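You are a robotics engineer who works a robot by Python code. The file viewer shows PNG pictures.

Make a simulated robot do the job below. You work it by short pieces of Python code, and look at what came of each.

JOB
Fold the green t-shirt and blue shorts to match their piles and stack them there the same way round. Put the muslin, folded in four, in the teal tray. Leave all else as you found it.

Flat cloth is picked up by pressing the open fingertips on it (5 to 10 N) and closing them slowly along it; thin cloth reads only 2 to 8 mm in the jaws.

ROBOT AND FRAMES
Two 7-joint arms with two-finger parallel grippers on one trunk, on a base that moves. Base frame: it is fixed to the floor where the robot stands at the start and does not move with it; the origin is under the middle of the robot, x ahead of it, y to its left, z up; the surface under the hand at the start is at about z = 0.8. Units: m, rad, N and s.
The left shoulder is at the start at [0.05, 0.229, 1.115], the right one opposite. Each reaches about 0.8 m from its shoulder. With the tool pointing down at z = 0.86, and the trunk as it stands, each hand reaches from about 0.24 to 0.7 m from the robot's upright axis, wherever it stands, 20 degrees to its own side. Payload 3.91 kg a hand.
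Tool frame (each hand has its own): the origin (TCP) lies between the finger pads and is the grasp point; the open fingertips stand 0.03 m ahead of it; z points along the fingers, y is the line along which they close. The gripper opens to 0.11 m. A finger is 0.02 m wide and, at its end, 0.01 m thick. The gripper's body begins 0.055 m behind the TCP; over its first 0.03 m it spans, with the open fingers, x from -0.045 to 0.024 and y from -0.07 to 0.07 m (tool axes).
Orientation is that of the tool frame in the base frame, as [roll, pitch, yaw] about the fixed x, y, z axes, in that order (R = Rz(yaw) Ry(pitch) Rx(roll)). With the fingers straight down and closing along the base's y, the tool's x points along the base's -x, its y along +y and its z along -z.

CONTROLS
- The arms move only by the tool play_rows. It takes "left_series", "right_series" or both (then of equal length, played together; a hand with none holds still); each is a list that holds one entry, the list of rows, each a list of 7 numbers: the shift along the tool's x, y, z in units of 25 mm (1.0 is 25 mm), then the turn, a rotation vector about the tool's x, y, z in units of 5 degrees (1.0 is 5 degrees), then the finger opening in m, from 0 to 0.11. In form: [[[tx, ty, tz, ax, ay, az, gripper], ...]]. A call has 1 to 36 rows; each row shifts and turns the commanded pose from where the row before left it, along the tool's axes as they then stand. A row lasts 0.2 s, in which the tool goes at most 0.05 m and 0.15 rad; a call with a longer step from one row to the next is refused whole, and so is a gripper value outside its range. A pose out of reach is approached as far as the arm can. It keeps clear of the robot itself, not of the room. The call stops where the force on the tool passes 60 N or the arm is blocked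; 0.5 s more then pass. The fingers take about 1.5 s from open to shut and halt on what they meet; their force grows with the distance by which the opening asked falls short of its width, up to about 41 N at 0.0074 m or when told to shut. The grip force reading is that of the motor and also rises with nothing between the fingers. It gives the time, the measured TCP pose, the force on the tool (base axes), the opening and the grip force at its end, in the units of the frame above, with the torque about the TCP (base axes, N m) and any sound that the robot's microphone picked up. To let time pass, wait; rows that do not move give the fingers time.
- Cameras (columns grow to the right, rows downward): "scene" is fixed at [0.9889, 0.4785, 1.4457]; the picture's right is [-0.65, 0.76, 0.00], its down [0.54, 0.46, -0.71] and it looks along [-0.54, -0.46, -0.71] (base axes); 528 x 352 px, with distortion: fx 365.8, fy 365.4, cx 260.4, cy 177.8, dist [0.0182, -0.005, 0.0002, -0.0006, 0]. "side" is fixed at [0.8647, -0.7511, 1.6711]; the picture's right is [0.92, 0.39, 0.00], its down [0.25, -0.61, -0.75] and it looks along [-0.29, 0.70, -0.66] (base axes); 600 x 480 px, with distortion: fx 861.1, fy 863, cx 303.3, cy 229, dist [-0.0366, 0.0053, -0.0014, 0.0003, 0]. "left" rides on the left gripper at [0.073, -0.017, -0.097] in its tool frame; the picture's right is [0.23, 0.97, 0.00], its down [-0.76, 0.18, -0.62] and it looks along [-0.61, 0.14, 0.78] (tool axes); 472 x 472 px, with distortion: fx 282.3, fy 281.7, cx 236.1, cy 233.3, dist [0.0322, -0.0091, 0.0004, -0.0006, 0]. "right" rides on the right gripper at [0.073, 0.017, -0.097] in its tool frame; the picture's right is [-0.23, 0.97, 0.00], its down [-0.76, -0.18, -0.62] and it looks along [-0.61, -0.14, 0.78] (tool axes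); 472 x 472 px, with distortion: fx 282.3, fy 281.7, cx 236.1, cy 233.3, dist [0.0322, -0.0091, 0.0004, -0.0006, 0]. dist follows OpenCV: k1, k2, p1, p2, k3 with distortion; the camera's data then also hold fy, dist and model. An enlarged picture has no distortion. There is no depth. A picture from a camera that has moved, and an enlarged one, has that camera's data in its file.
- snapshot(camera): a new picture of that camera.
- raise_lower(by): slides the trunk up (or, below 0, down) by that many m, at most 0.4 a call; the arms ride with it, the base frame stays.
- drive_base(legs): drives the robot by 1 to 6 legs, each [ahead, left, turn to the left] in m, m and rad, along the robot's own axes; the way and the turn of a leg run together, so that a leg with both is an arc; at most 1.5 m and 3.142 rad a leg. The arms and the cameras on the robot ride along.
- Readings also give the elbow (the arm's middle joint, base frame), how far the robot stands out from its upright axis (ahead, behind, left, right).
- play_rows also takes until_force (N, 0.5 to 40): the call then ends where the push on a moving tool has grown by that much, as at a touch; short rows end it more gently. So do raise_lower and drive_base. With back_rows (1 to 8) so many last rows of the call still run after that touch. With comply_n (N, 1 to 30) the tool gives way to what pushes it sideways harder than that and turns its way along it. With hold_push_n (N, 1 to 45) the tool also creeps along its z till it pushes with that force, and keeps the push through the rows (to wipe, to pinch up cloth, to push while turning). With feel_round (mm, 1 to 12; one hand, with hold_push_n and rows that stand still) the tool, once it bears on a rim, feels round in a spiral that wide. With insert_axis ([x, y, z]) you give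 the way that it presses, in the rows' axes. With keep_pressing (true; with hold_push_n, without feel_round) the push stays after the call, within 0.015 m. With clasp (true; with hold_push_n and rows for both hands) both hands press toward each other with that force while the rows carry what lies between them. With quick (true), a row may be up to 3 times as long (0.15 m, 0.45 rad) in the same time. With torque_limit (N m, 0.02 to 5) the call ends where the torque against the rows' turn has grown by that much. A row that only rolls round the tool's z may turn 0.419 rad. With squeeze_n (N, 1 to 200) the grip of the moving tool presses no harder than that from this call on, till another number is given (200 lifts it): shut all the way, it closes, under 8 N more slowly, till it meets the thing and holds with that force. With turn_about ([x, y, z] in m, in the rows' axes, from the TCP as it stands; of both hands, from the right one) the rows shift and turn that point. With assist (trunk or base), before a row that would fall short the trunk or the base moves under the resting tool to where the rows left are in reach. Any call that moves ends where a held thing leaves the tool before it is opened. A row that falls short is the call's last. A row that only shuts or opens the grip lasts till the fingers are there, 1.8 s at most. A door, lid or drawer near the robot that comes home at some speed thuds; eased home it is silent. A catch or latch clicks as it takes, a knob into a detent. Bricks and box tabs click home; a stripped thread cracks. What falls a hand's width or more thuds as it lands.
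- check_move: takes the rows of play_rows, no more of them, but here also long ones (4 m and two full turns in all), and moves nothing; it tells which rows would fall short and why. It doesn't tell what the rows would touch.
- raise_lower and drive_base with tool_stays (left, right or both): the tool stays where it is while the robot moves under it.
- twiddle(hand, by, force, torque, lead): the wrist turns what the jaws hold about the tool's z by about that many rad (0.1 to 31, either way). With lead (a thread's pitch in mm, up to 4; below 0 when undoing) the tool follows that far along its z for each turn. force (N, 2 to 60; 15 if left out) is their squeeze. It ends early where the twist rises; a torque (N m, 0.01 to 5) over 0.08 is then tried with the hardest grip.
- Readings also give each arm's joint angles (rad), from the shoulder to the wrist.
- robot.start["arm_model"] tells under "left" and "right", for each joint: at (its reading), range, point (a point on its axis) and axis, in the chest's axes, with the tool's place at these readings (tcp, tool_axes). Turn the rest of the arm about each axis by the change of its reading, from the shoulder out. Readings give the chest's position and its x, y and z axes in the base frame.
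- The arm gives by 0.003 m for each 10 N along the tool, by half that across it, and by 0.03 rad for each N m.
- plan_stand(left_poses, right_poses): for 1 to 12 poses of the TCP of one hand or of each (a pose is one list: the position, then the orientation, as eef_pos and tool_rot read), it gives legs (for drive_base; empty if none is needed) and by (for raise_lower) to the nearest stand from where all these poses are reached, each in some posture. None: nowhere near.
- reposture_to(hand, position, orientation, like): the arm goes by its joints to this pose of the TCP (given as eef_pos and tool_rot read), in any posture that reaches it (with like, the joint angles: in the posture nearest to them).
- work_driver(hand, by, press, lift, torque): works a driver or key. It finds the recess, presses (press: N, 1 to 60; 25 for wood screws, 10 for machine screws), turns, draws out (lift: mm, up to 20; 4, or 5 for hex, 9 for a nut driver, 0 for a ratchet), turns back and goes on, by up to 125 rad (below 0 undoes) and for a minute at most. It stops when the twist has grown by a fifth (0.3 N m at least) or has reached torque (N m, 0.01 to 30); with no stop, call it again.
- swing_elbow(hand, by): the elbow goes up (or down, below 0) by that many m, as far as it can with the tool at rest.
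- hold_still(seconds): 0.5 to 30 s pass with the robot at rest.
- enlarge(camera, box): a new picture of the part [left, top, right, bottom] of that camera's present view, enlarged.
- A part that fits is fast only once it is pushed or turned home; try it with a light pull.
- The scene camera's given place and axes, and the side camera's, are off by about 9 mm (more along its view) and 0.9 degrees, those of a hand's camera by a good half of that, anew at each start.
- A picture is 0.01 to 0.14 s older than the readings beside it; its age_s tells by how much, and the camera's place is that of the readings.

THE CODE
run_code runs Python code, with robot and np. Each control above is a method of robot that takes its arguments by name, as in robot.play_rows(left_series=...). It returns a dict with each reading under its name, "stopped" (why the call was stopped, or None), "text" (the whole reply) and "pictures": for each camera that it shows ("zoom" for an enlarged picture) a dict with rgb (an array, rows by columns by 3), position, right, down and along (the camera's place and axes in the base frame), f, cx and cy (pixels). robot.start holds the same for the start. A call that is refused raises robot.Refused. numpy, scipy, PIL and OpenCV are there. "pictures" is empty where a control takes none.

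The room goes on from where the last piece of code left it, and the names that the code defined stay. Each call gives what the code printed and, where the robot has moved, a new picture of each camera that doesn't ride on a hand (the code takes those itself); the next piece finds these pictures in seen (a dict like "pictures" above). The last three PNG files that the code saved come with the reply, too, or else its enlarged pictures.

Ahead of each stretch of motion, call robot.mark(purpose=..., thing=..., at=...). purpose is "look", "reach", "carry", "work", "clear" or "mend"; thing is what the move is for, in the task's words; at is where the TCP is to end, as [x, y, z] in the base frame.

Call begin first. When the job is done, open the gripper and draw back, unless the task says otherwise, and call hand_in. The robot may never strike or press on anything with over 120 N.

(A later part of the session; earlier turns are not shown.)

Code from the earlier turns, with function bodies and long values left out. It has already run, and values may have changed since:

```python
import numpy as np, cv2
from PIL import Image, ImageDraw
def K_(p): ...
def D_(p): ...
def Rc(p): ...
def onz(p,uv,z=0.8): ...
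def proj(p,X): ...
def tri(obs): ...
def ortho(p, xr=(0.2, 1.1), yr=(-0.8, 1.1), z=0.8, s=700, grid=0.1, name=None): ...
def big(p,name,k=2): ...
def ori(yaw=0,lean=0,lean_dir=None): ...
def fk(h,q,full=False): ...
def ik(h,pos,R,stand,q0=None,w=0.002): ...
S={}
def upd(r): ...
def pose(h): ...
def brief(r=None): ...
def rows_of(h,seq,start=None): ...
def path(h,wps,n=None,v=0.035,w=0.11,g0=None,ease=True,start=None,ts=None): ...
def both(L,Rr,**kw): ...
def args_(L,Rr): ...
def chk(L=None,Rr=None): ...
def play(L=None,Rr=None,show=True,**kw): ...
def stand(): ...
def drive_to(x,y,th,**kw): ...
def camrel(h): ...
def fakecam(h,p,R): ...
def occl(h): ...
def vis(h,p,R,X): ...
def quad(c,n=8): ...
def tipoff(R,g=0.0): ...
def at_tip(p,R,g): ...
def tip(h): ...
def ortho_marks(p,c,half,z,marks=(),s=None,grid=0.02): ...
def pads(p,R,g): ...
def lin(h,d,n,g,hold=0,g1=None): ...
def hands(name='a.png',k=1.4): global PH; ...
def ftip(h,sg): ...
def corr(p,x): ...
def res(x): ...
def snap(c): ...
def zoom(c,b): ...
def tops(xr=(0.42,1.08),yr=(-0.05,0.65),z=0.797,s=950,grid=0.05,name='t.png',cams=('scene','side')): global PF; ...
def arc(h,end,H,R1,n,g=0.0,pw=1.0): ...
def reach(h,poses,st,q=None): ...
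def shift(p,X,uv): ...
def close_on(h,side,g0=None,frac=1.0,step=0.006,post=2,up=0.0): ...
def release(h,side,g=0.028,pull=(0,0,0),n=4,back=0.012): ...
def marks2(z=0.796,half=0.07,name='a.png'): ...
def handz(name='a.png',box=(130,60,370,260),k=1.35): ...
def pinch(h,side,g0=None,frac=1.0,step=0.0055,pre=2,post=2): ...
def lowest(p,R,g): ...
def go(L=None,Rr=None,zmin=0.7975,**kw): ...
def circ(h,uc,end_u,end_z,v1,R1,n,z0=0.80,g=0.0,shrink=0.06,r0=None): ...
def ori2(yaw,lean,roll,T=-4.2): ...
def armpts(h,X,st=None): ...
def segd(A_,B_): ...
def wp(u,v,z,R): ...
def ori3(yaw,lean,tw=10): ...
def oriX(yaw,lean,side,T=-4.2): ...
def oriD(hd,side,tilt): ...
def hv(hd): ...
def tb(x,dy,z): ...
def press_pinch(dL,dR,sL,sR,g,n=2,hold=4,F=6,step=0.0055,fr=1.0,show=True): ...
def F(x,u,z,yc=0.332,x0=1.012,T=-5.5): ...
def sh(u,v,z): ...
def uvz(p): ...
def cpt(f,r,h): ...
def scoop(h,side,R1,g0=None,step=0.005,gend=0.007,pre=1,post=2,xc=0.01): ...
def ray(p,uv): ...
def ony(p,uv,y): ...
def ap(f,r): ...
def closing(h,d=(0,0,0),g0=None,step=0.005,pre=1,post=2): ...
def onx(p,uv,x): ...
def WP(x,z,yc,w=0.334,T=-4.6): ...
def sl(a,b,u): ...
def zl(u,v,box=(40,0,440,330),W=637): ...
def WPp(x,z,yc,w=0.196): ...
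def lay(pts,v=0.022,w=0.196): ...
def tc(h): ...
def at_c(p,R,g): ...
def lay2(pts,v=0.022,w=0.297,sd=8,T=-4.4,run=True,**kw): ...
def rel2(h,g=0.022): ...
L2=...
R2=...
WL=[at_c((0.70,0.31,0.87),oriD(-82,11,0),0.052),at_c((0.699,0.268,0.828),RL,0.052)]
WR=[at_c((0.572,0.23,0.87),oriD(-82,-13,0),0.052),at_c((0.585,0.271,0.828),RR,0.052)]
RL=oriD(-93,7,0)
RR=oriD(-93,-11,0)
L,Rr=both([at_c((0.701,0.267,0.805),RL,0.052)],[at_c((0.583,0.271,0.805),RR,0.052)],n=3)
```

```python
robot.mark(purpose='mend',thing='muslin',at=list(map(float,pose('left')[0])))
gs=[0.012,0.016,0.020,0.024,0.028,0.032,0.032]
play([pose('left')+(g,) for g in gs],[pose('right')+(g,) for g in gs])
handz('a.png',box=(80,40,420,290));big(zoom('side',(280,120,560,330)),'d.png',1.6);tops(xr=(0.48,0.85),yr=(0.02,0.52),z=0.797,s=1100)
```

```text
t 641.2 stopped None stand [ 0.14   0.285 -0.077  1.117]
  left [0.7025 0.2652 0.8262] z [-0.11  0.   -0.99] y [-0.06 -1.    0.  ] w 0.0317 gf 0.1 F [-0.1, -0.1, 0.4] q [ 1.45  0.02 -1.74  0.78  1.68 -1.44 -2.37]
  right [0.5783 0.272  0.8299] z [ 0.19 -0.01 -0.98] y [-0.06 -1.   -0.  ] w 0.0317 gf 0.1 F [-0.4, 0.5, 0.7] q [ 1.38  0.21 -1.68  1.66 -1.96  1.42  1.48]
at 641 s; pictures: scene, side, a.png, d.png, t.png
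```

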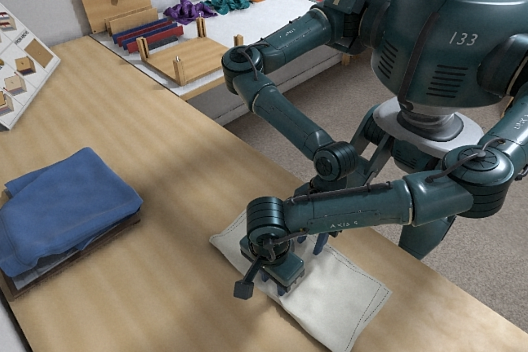

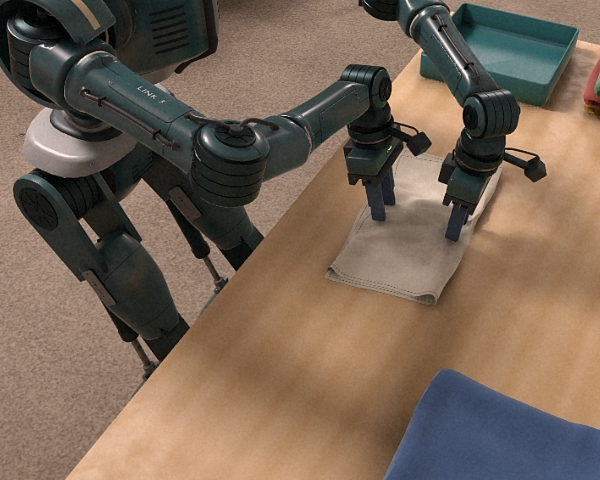

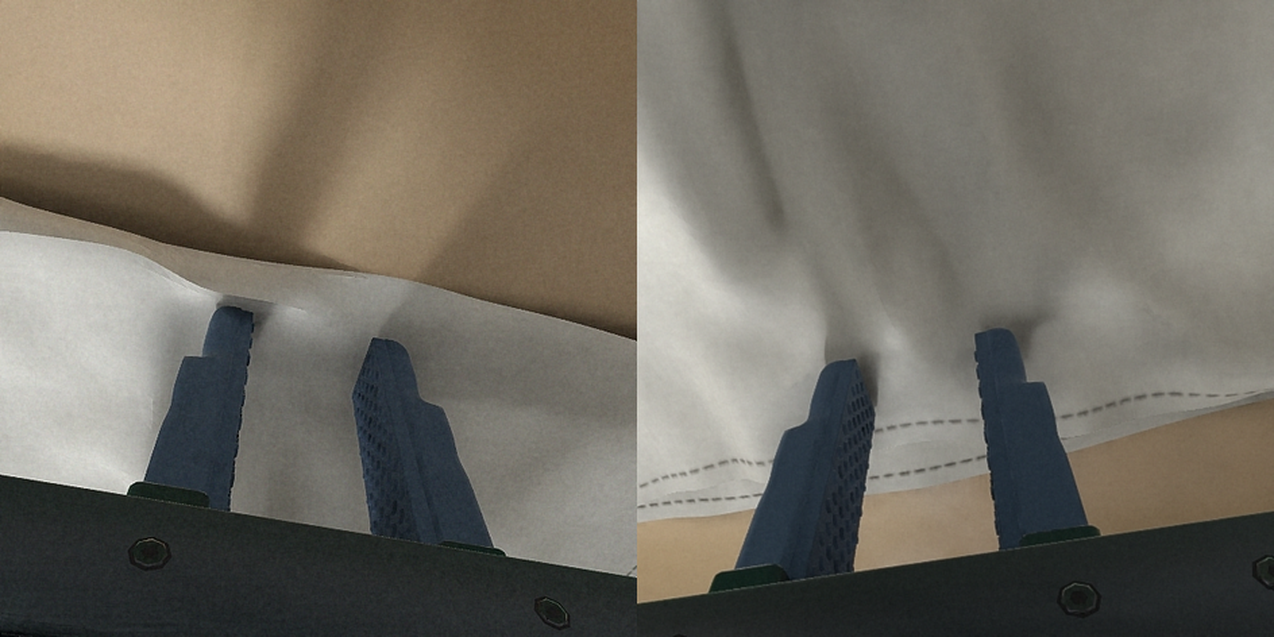

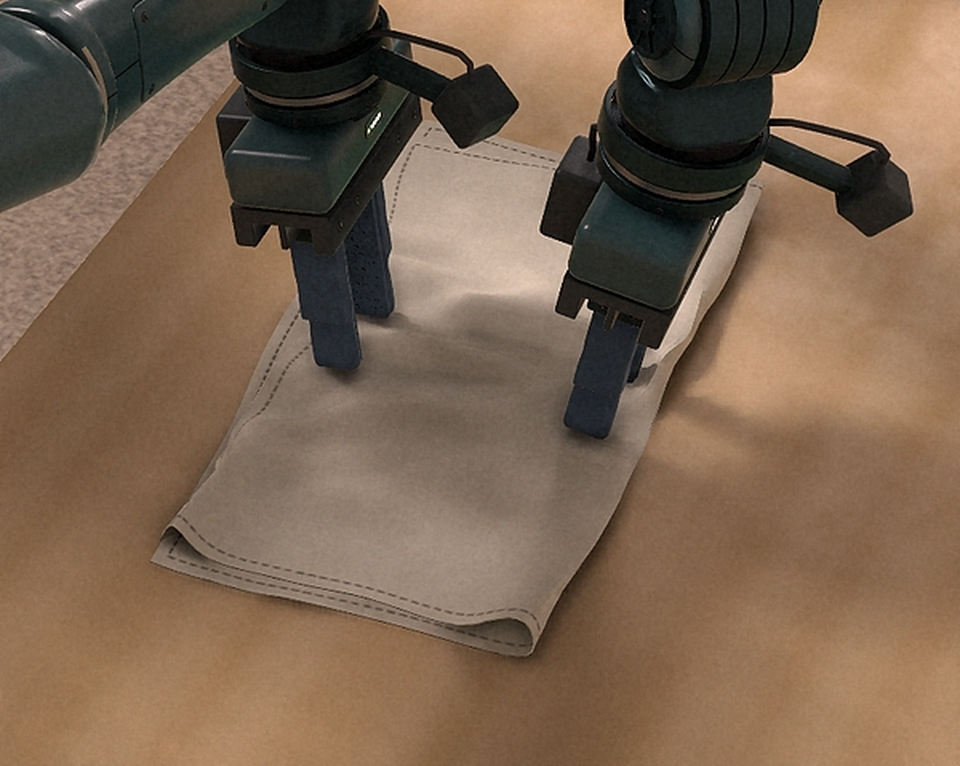

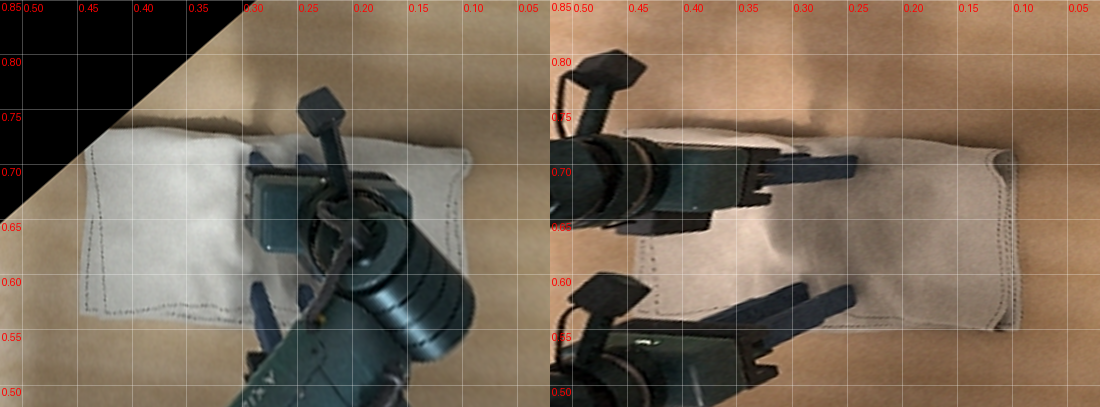

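```python
RL=oriD(-91,8,0);RR=oriD(-91,-12,0)
WL=[at_c((0.701,0.275,0.83),RL,0.04),at_c((0.708,0.36,0.85),RL,0.046),at_c((0.712,0.428,0.83),RL,0.05)]
WR=[at_c((0.584,0.28,0.83),RR,0.04),at_c((0.588,0.36,0.85),RR,0.046),at_c((0.592,0.428,0.83),RR,0.05)]
L,Rr=both(WL,WR,v=0.025)
robot.mark(purpose='reach',thing='muslin',at=list(map(float,L[-1][0])))
go(L,Rr)
marks2(z=0.797,half=0.08);big(zoom('side',(280,120,560,330)),'d.png',1.6);tops(xr=(0.48,0.85),yr=(0.02,0.52),z=0.797,s=1100)
```

```text
t 644.2 stopped None stand [ 0.14   0.284 -0.077  1.12 ]
  left [0.7175 0.4297 0.8545] z [-0.14 -0.   -0.99] y [-0.02 -1.    0.  ] w 0.0506 gf 0.1 F [0.0, -0.2, 0.1] q [ 1.48  0.44 -1.69  1.04  1.67 -1.51 -2.49]
  right [0.585  0.4274 0.8536] z [ 0.2  -0.   -0.98] y [-0.02 -1.   -0.  ] w 0.0497 gf 0.1 F [0.1, 0.8, 0.8] q [ 1.4  -0.3  -1.64  1.13 -1.92  1.44  1.4 ]
at 644 s; pictures: scene, side, a.png, d.png, t.png
```

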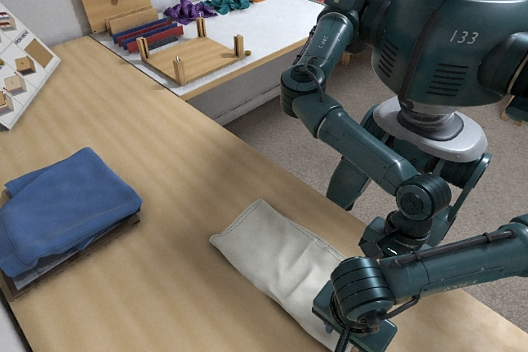

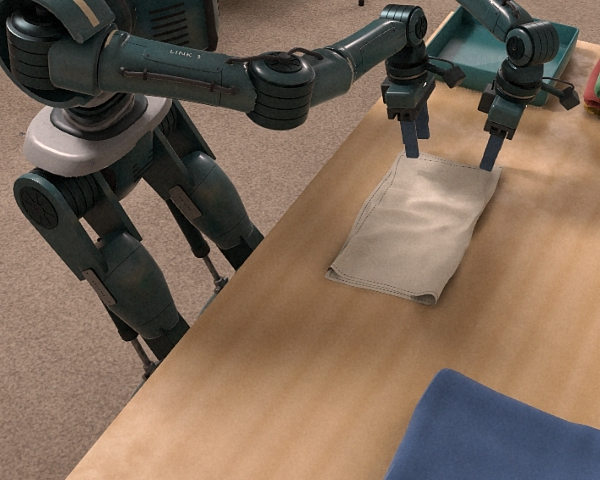

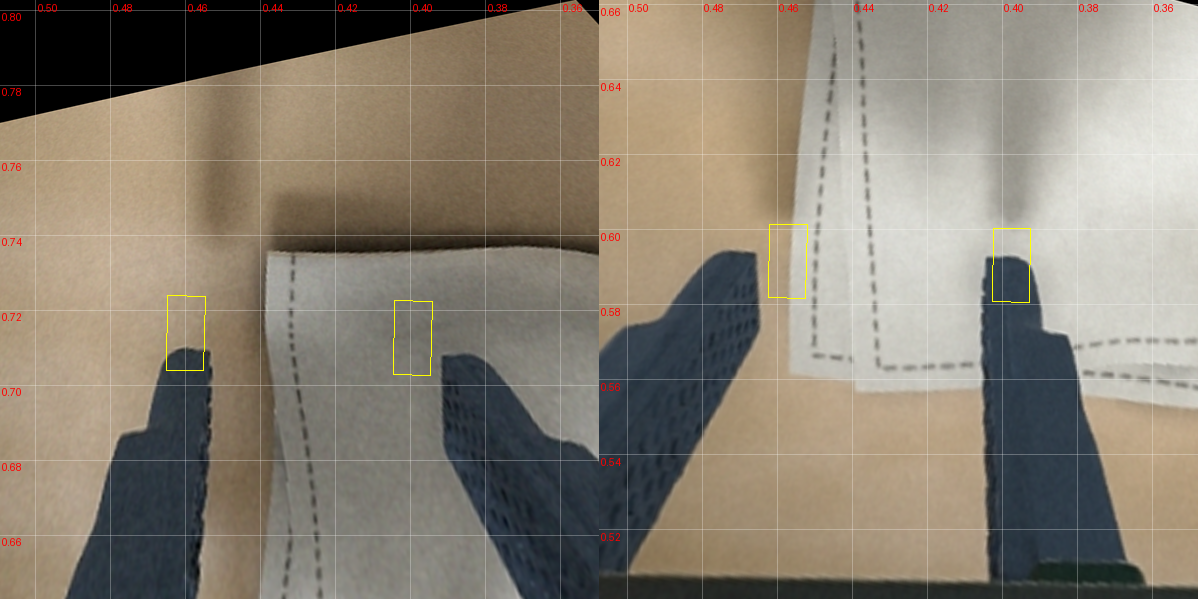

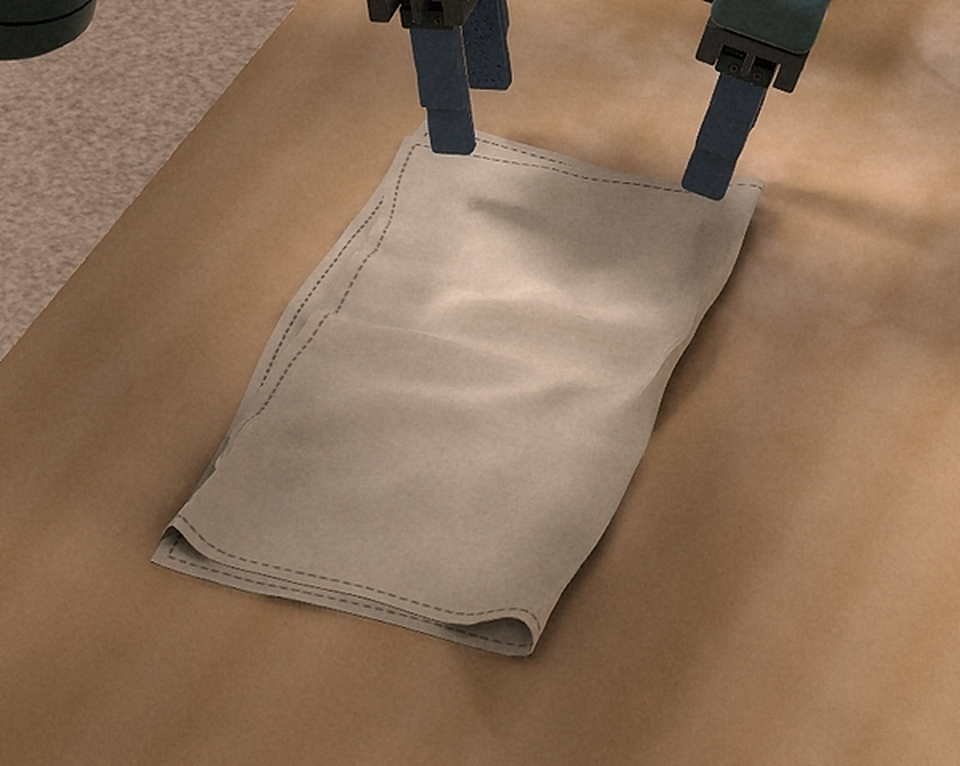

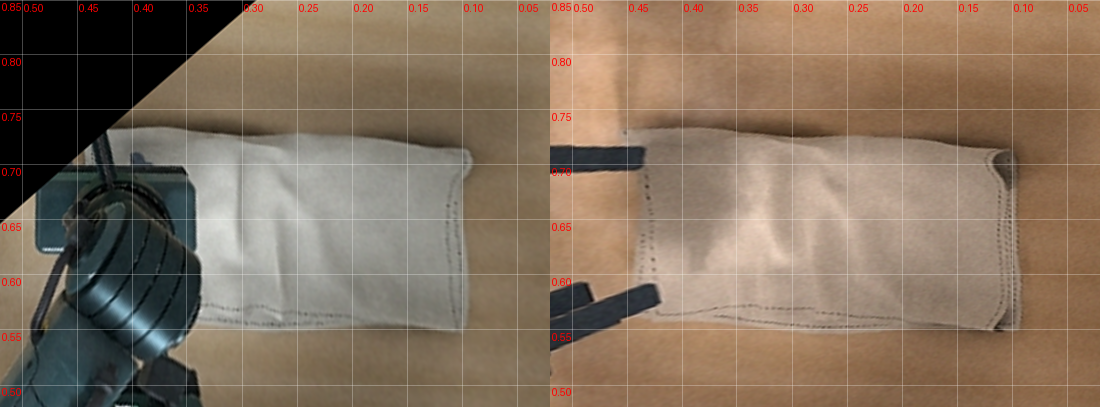

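```python
RRs=oriD(-92,-6,5)
def at_inner(P,R,g): return (np.array(P,float)-R.apply([0,g/2,0.03]),R,g)   # +y finger's inner tip edge at P
Rr=path('right',[at_inner((0.584,0.402,0.804),RRs,0.046)],n=4,g0=0.05)
L=path('left',[at_inner((0.713,0.404,0.812),oriD(-91,7,0),0.046)],n=4,g0=0.05)
robot.mark(purpose='work',thing='muslin',at=list(map(float,Rr[-1][0])))
go(L,Rr)
go(None,lin('right',(0,0,-0.007),7,0.046),until_force=0.8,zmin=0.792)
print(tip('right'),lowest(*pose('right'),0.046))
pr=snap('right');Image.fromarray(np.array(ortho_marks(pr,tip('right'),0.07,0.797,pads(*pose('right'),0.046)))).save('b.png')
```

```text
t 645.4 stopped None stand [ 0.14   0.284 -0.077  1.118]
  left [0.7168 0.4262 0.8425] z [-0.13  0.   -0.99] y [-0.02 -1.   -0.  ] w 0.0478 gf 0.1 F [0.0, -0.1, 0.0] q [ 1.49  0.44 -1.73  1.06  1.68 -1.46 -2.47]
  right [0.5816 0.422  0.8359] z [ 0.11  0.08 -0.99] y [-0.04 -1.   -0.08] w 0.0468 gf 0.2 F [0.5, 0.4, 0.4] q [ 1.34 -0.24 -1.6   1.14 -1.87  1.4   1.37]
t 647.2 stopped stopped in row 6 (right hand): the force on the tool changed by as much as was asked; the commanded pose now lies on the row's line, as far along as the tool got stand [ 0.14   0.284 -0.077  1.118]
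  left [0.7167 0.4263 0.8427] z [-0.13  0.   -0.99] y [-0.02 -1.   -0.  ] w 0.0478 gf 0.0 F [0.1, -0.1, 0.0] q [ 1.49  0.44 -1.73  1.06  1.68 -1.46 -2.47]
  right [0.5817 0.4223 0.8317] z [ 0.11  0.08 -0.99] y [-0.04 -1.   -0.08] w 0.0468 gf 0.1 F [0.0, 0.3, 1.1] q [ 1.34 -0.24 -1.61  1.13 -1.87  1.39  1.37]
[0.57807508 0.42491826 0.8012535 ] (np.float64(0.7984979845173601), np.float64(0.8759247808991442))
at 647 s; pictures: scene, side, b.png
```

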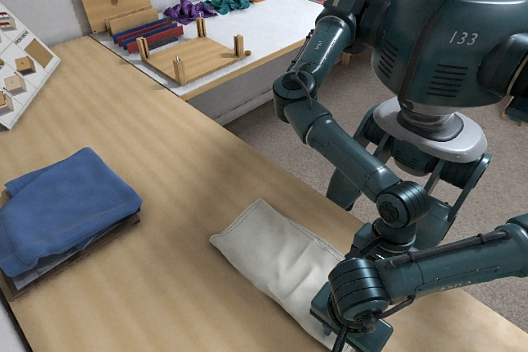

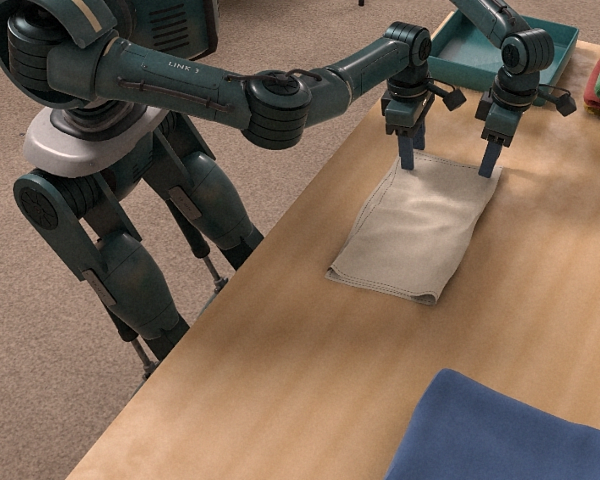

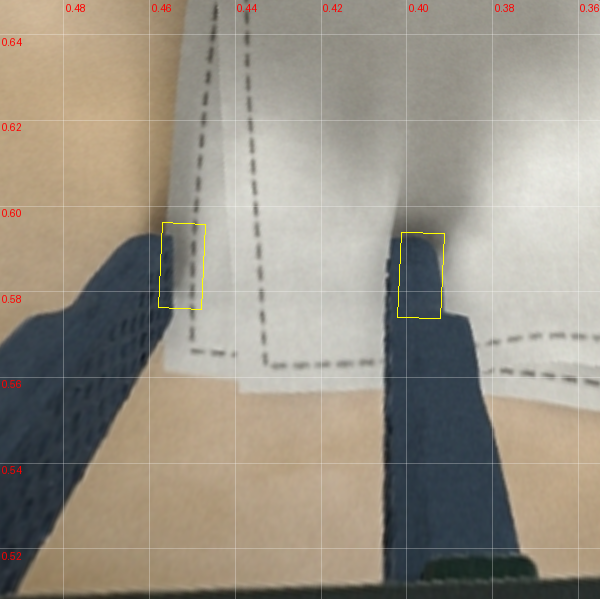

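```python
Rr=lin('right',(0.003,0.017,0.0002),5,0.046)
robot.mark(purpose='work',thing='muslin',at=list(map(float,Rr[-1][0])))
go(None,Rr,zmin=0.792)
marks2(z=0.797,half=0.07);big(zoom('side',(280,120,560,330)),'d.png',1.6)
```

```text
t 648.6 stopped None stand [ 0.14   0.284 -0.077  1.118]
  left [0.7168 0.4262 0.8427] z [-0.13  0.   -0.99] y [-0.02 -1.   -0.  ] w 0.0478 gf 0.1 F [0.0, -0.1, -0.2] q [ 1.49  0.44 -1.73  1.06  1.68 -1.46 -2.47]
  right [0.5843 0.4394 0.8323] z [ 0.11  0.08 -0.99] y [-0.04 -1.   -0.08] w 0.0468 gf 0.6 F [0.1, 0.4, 0.3] q [ 1.33 -0.31 -1.61  1.04 -1.87  1.38  1.34]
at 649 s; pictures: scene, side, a.png, d.png
```

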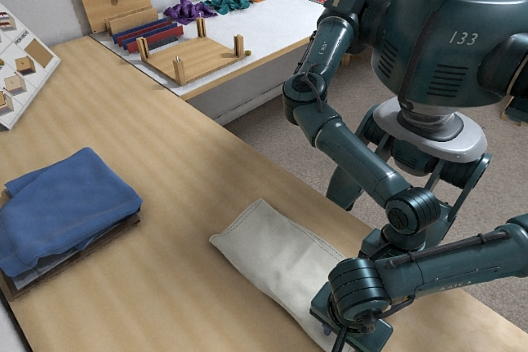

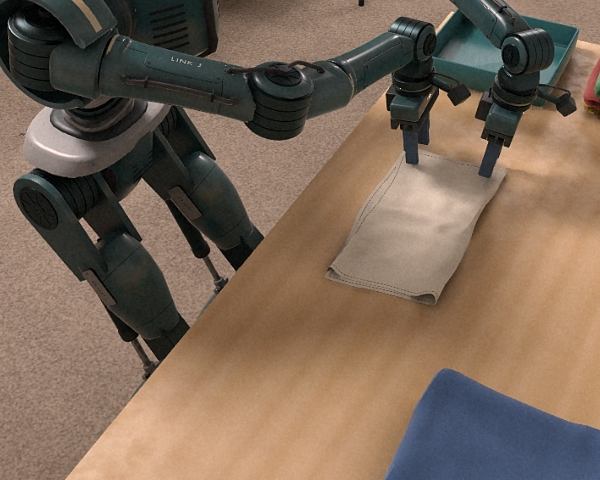

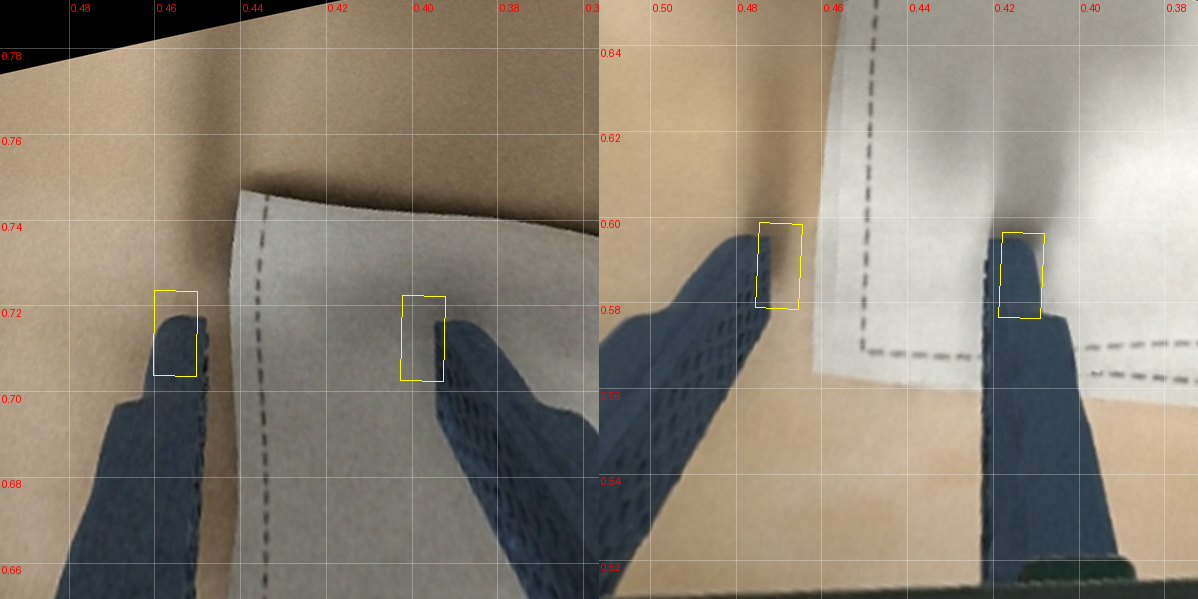

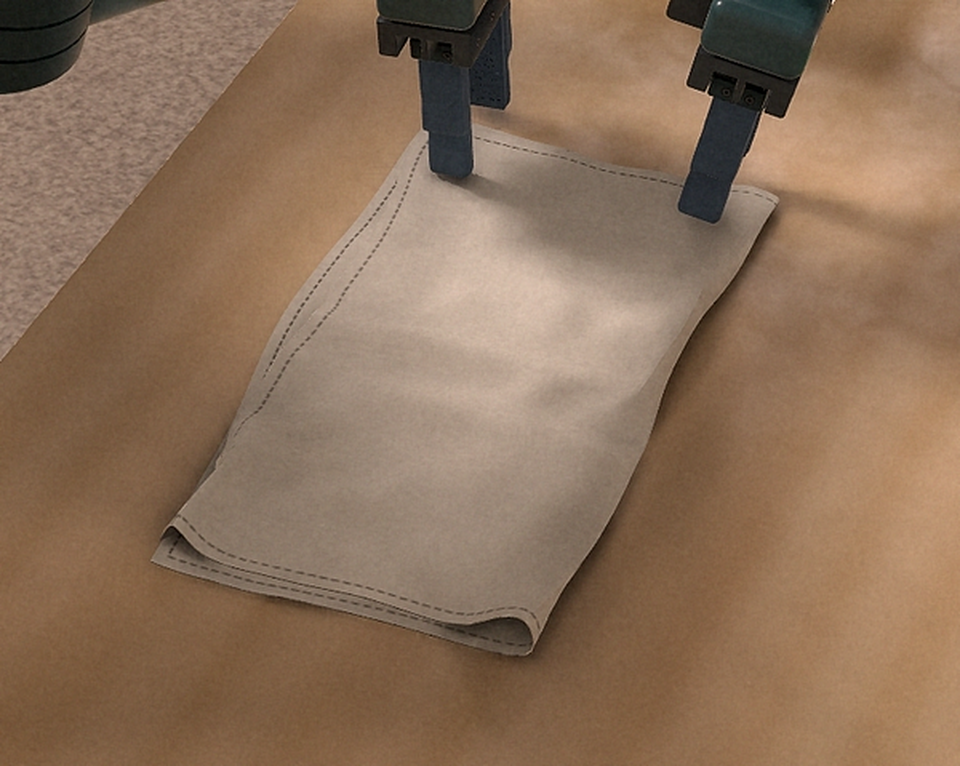

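```python
p,R=pose('right');Pin=p+R.apply([0,0.023,0.03])
Rr=path('right',[at_inner((Pin[0],Pin[1]+0.002,0.8035),oriD(-92,-5,-2),0.046)],n=3,g0=0.046)
L=path('left',[at_inner((0.722,0.408,0.803),oriD(-90,5,-2),0.046)],n=3,g0=0.046)
robot.mark(purpose='reach',thing='muslin',at=list(map(float,L[-1][0])))
go(L,Rr,zmin=0.795)
press_pinch((0,0,-0.005),(0,0,-0.003),1,1,0.046,F=8,step=0.004)
big(zoom('side',(360,100,540,240)),'d.png',1.6)
```

```text
t 649.8 stopped None stand [ 0.14   0.284 -0.077  1.118]
  left [0.7247 0.4323 0.8321] z [-0.09 -0.03 -1.  ] y [-0.   -1.    0.03] w 0.0478 gf 0.1 F [-0.1, -0.1, 0.1] q [ 1.47  0.46 -1.72  1.05  1.67 -1.4  -2.48]
  right [0.5853 0.4439 0.8322] z [ 0.09 -0.02 -1.  ] y [-0.03 -1.    0.02] w 0.0468 gf 0.0 F [-0.5, 0.3, 0.7] q [ 1.31 -0.41 -1.57  0.89 -1.92  1.49  1.26]
t 651.2 stopped None stand [ 0.139  0.285 -0.077  1.118]
  left [0.7245 0.4329 0.8251] z [-0.08 -0.03 -1.  ] y [ 0.   -1.    0.03] w 0.0454 gf 2.1 F [-1.8, 2.4, 8.7] q [ 1.45  0.46 -1.72  1.05  1.66 -1.39 -2.48]
  right [0.5847 0.4438 0.8284] z [ 0.09 -0.03 -1.  ] y [-0.03 -1.    0.02] w 0.0466 gf 0.1 F [0.4, 1.6, 6.5] q [ 1.3  -0.41 -1.58  0.88 -1.92  1.48  1.26]
[array([0.7276, 0.432 , 0.7947]), array([0.5813, 0.4432, 0.798 ])]
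t 653.8 stopped None stand [ 0.139  0.285 -0.077  1.118]
  left [0.7239 0.4109 0.8255] z [-0.09 -0.03 -1.  ] y [-0.   -1.    0.03] w 0.0067 gf 6.4 F [-2.5, 2.1, 7.8] q [ 1.45  0.4  -1.71  1.02  1.65 -1.4  -2.46]
  right [0.5849 0.4234 0.8289] z [ 0.1  -0.02 -0.99] y [-0.03 -1.    0.02] w 0.0022 gf 38.7 F [1.6, 2.0, 8.0] q [ 1.31 -0.32 -1.58  1.01 -1.92  1.49  1.3 ]
[array([0.727 , 0.41  , 0.7951]), array([0.5812, 0.4229, 0.7984])]
at 654 s; pictures: scene, side, b.png, a.png, d.png
```

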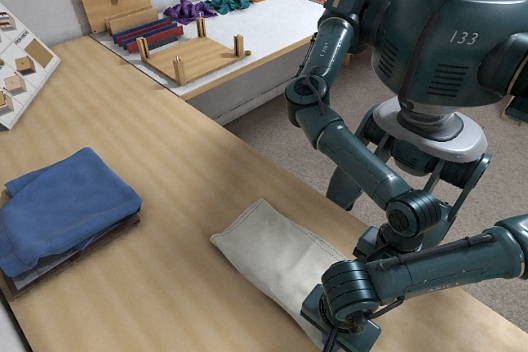

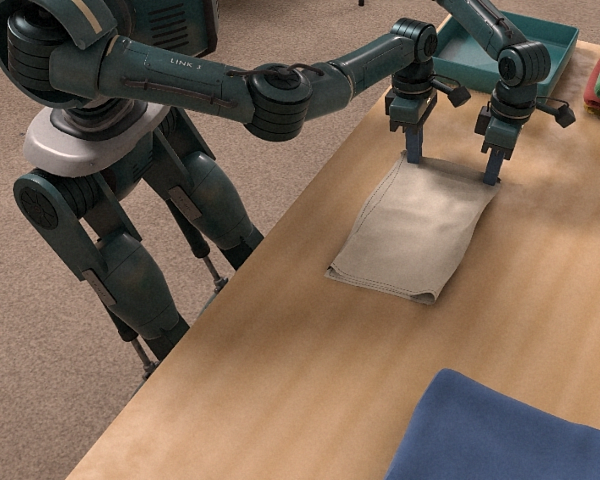

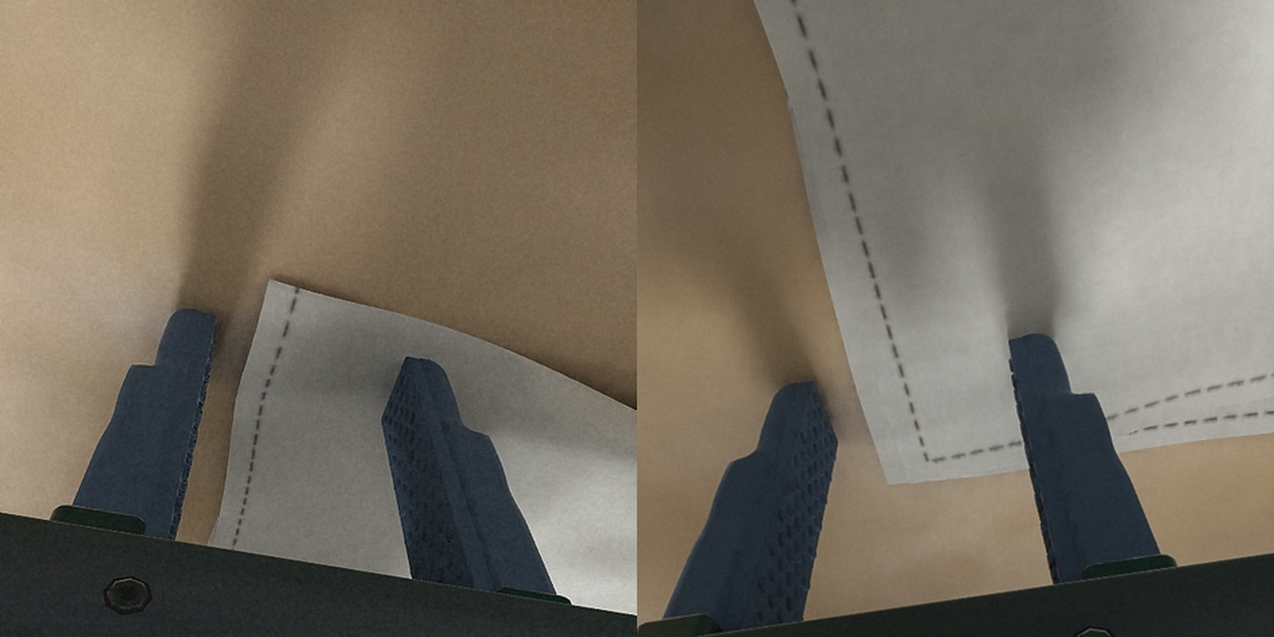

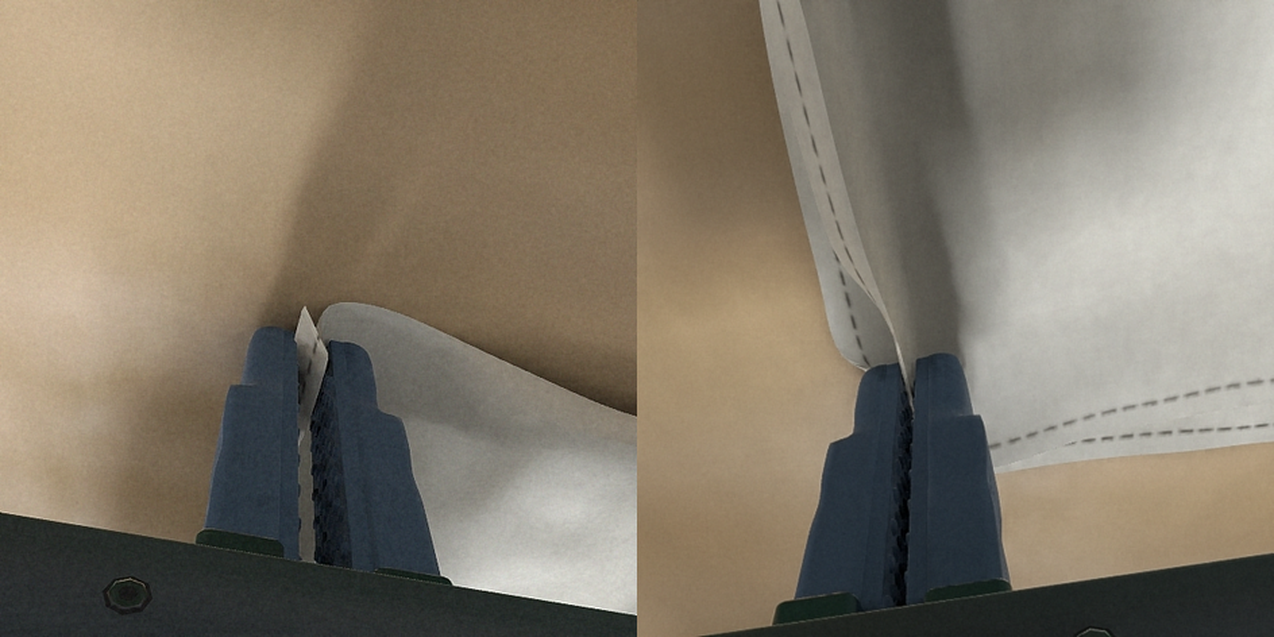

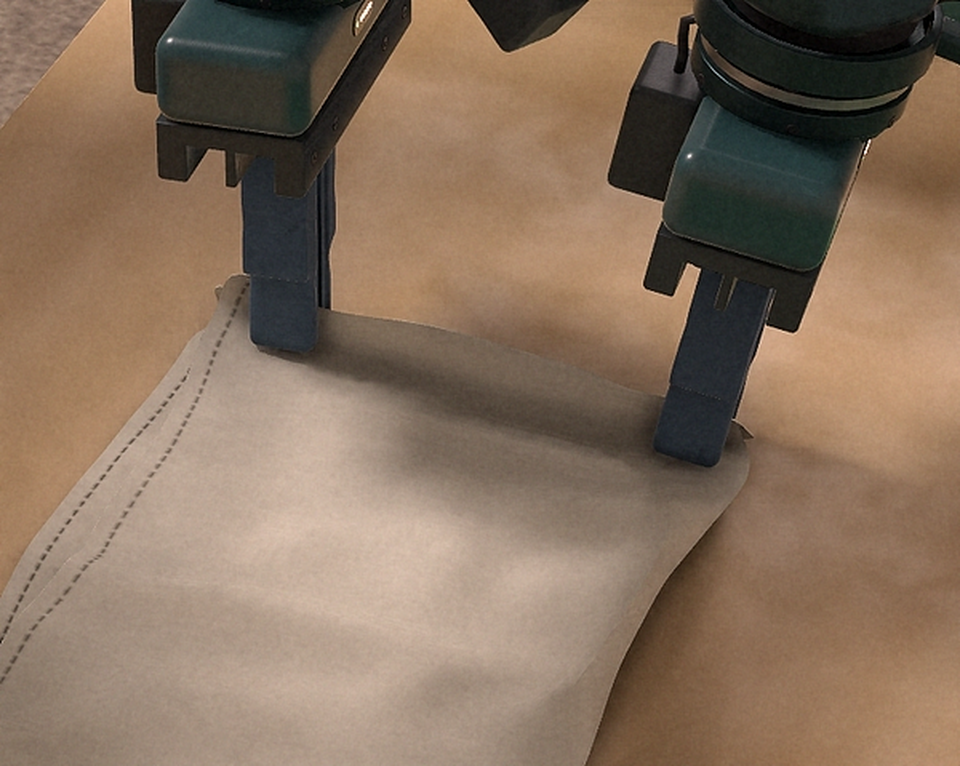

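```python
L=lin('left',(0,-0.004,0.04),4,0.0);Rr=lin('right',(0,-0.004,0.037),4,0.0)
robot.mark(purpose='carry',thing='muslin',at=list(map(float,L[-1][0])))
go(L,Rr)
handz('a.png',box=(100,40,400,280));big(zoom('side',(360,80,540,220)),'d.png',1.6);big(zoom('scene',(330,240,450,352)),'s.png',1.6)
```

```text
t 655.6 stopped None stand [ 0.14   0.284 -0.077  1.118]
  left [0.7236 0.4061 0.8606] z [-0.08 -0.03 -1.  ] y [-0.   -1.    0.03] w 0.0029 gf 41.0 F [-0.6, -0.3, -0.3] q [ 1.5   0.42 -1.68  1.08  1.66 -1.46 -2.43]
  right [0.5847 0.4176 0.8626] z [ 0.1  -0.03 -0.99] y [-0.03 -1.    0.02] w 0.0022 gf 38.8 F [0.5, 0.1, 0.2] q [ 1.36 -0.3  -1.54  1.08 -1.89  1.56  1.32]
at 656 s; pictures: scene, side, a.png, d.png, s.png
```

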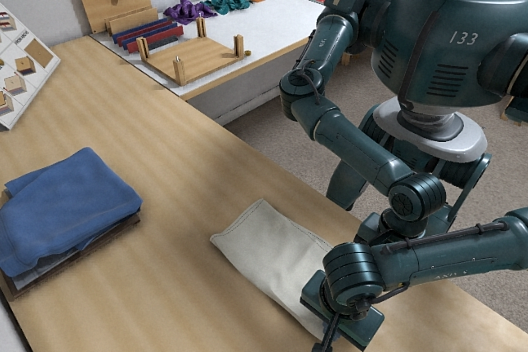

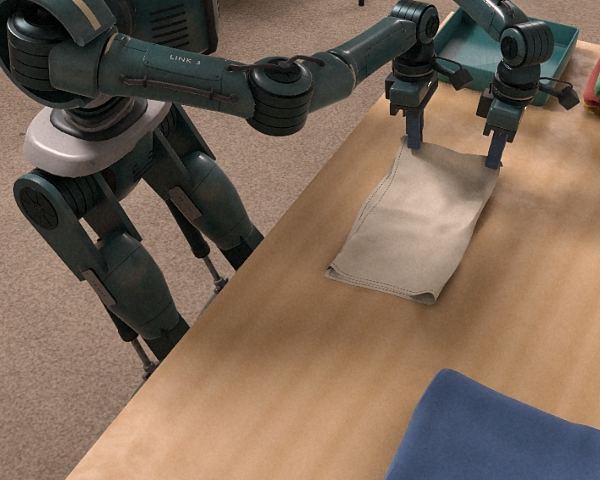

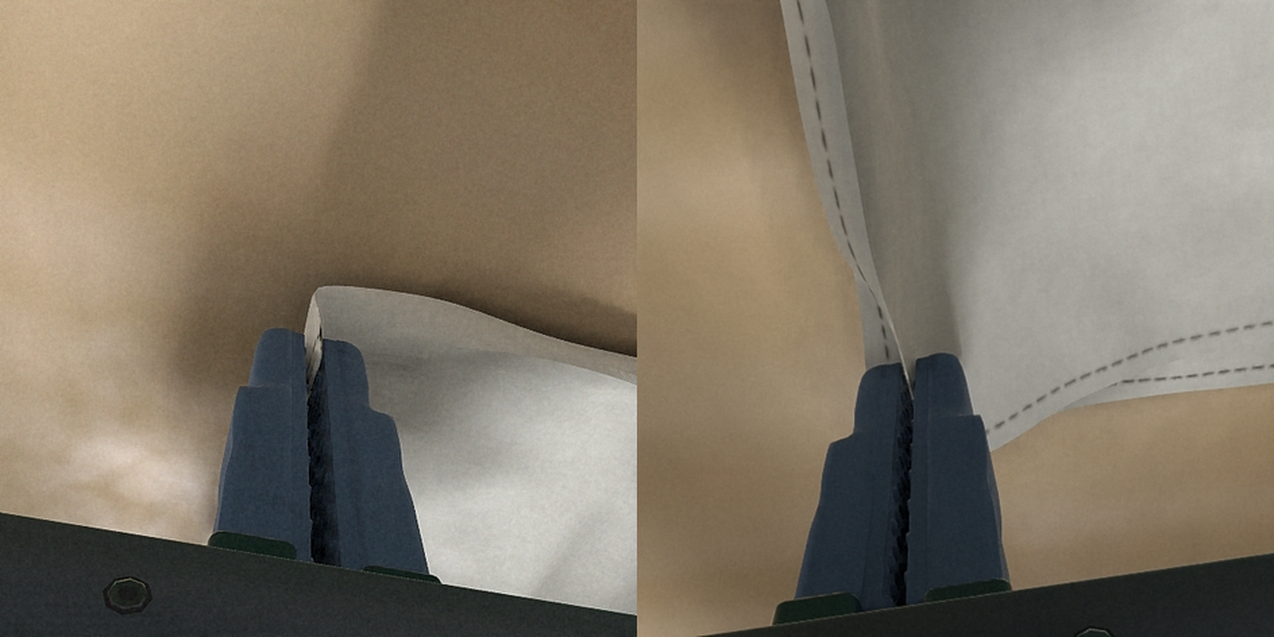

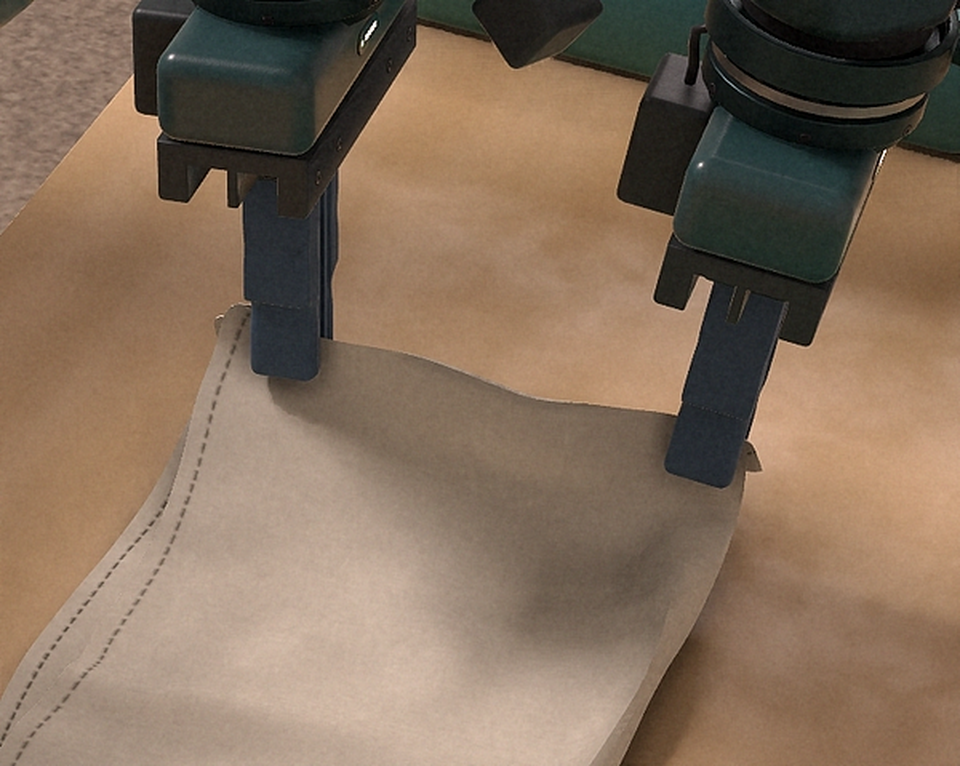

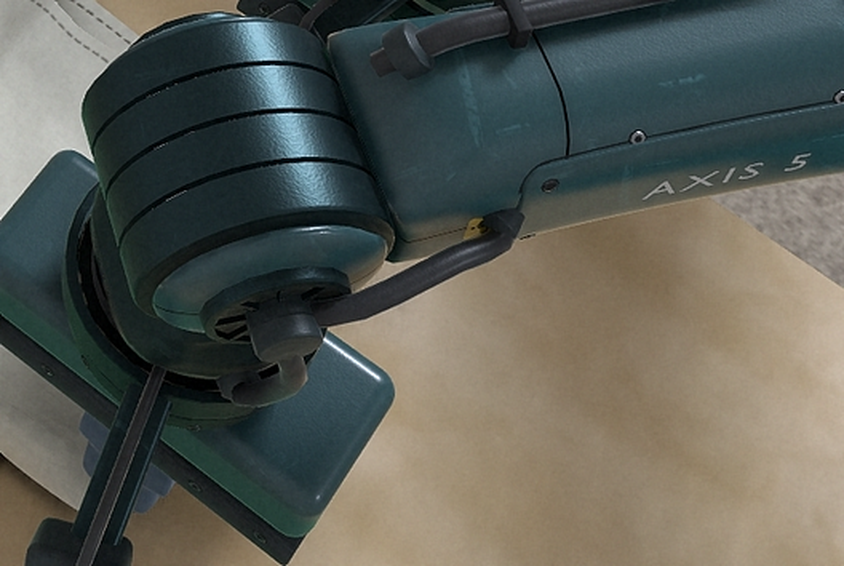

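```python
a,b=tc('left'),tc('right');print(a.round(3),b.round(3),np.linalg.norm(a-b))
W2=0.134
def pair(cx,cy,z,hd,t=0,sl=8,sr=-9,w=None,g=0.0):
    w=w or W2;n=np.array([np.cos(np.radians(hd+90)),np.sin(np.radians(hd+90)),0]);c=np.array([cx,cy,z])
    return at_c(c+n*w/2,oriD(hd,sl,t),g),at_c(c-n*w/2,oriD(hd,sr,t),g)
def pairs(pts,v=0.028,**kw):
    W=[pair(*x,**kw) for x in pts]
    return both([x[0] for x in W],[x[1] for x in W],gl=0.0,gr=0.0,v=v)
L,Rr=pairs([(0.645,0.37,0.90,-90,0),(0.625,0.33,1.0,-72,0),(0.58,0.31,1.10,-40,-3),(0.53,0.33,1.145,-5,-5)])
print(len(L),[round(float(np.linalg.norm(a[0]+a[1].apply([0,0,.03])-b[0]-b[1].apply([0,0,.03]))),3) for a,b in zip(L,Rr)])
robot.mark(purpose='carry',thing='muslin',at=list(map(float,L[-1][0])))
go(L,Rr)
big(snap('scene'),'s.png',2);big(snap('side'),'d.png',1.5);handz('a.png',box=(60,0,440,300))
```

```text
[0.721 0.405 0.831] [0.588 0.417 0.833] 0.13405396457492896
23 [0.135, 0.135, 0.135, 0.134, 0.134, 0.134, 0.133, 0.132, 0.131, 0.131, 0.131, 0.132, 0.134, 0.135, 0.133, 0.13, 0.128, 0.127, 0.127, 0.128, 0.13, 0.132, 0.134]
t 660.6 stopped None stand [ 0.14   0.285 -0.077  1.118]
  left [0.534  0.4002 1.1749] z [ 0.07 -0.16 -0.99] y [ 0.99 -0.08  0.08] w 0.0029 gf 41.2 F [-0.4, -5.9, -0.2] q [ 2.18  0.76 -1.52  1.82  2.13 -1.72 -0.41]
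  right [0.5225 0.2609 1.1746] z [ 0.1   0.15 -0.98] y [ 0.99 -0.09  0.08] w 0.0022 gf 37.9 F [0.5, 5.7, 0.4] q [ 2.01  0.3  -1.3   1.62 -1.17  1.75 -0.11]
at 662 s; pictures: scene, side, s.png, d.png, a.png
```

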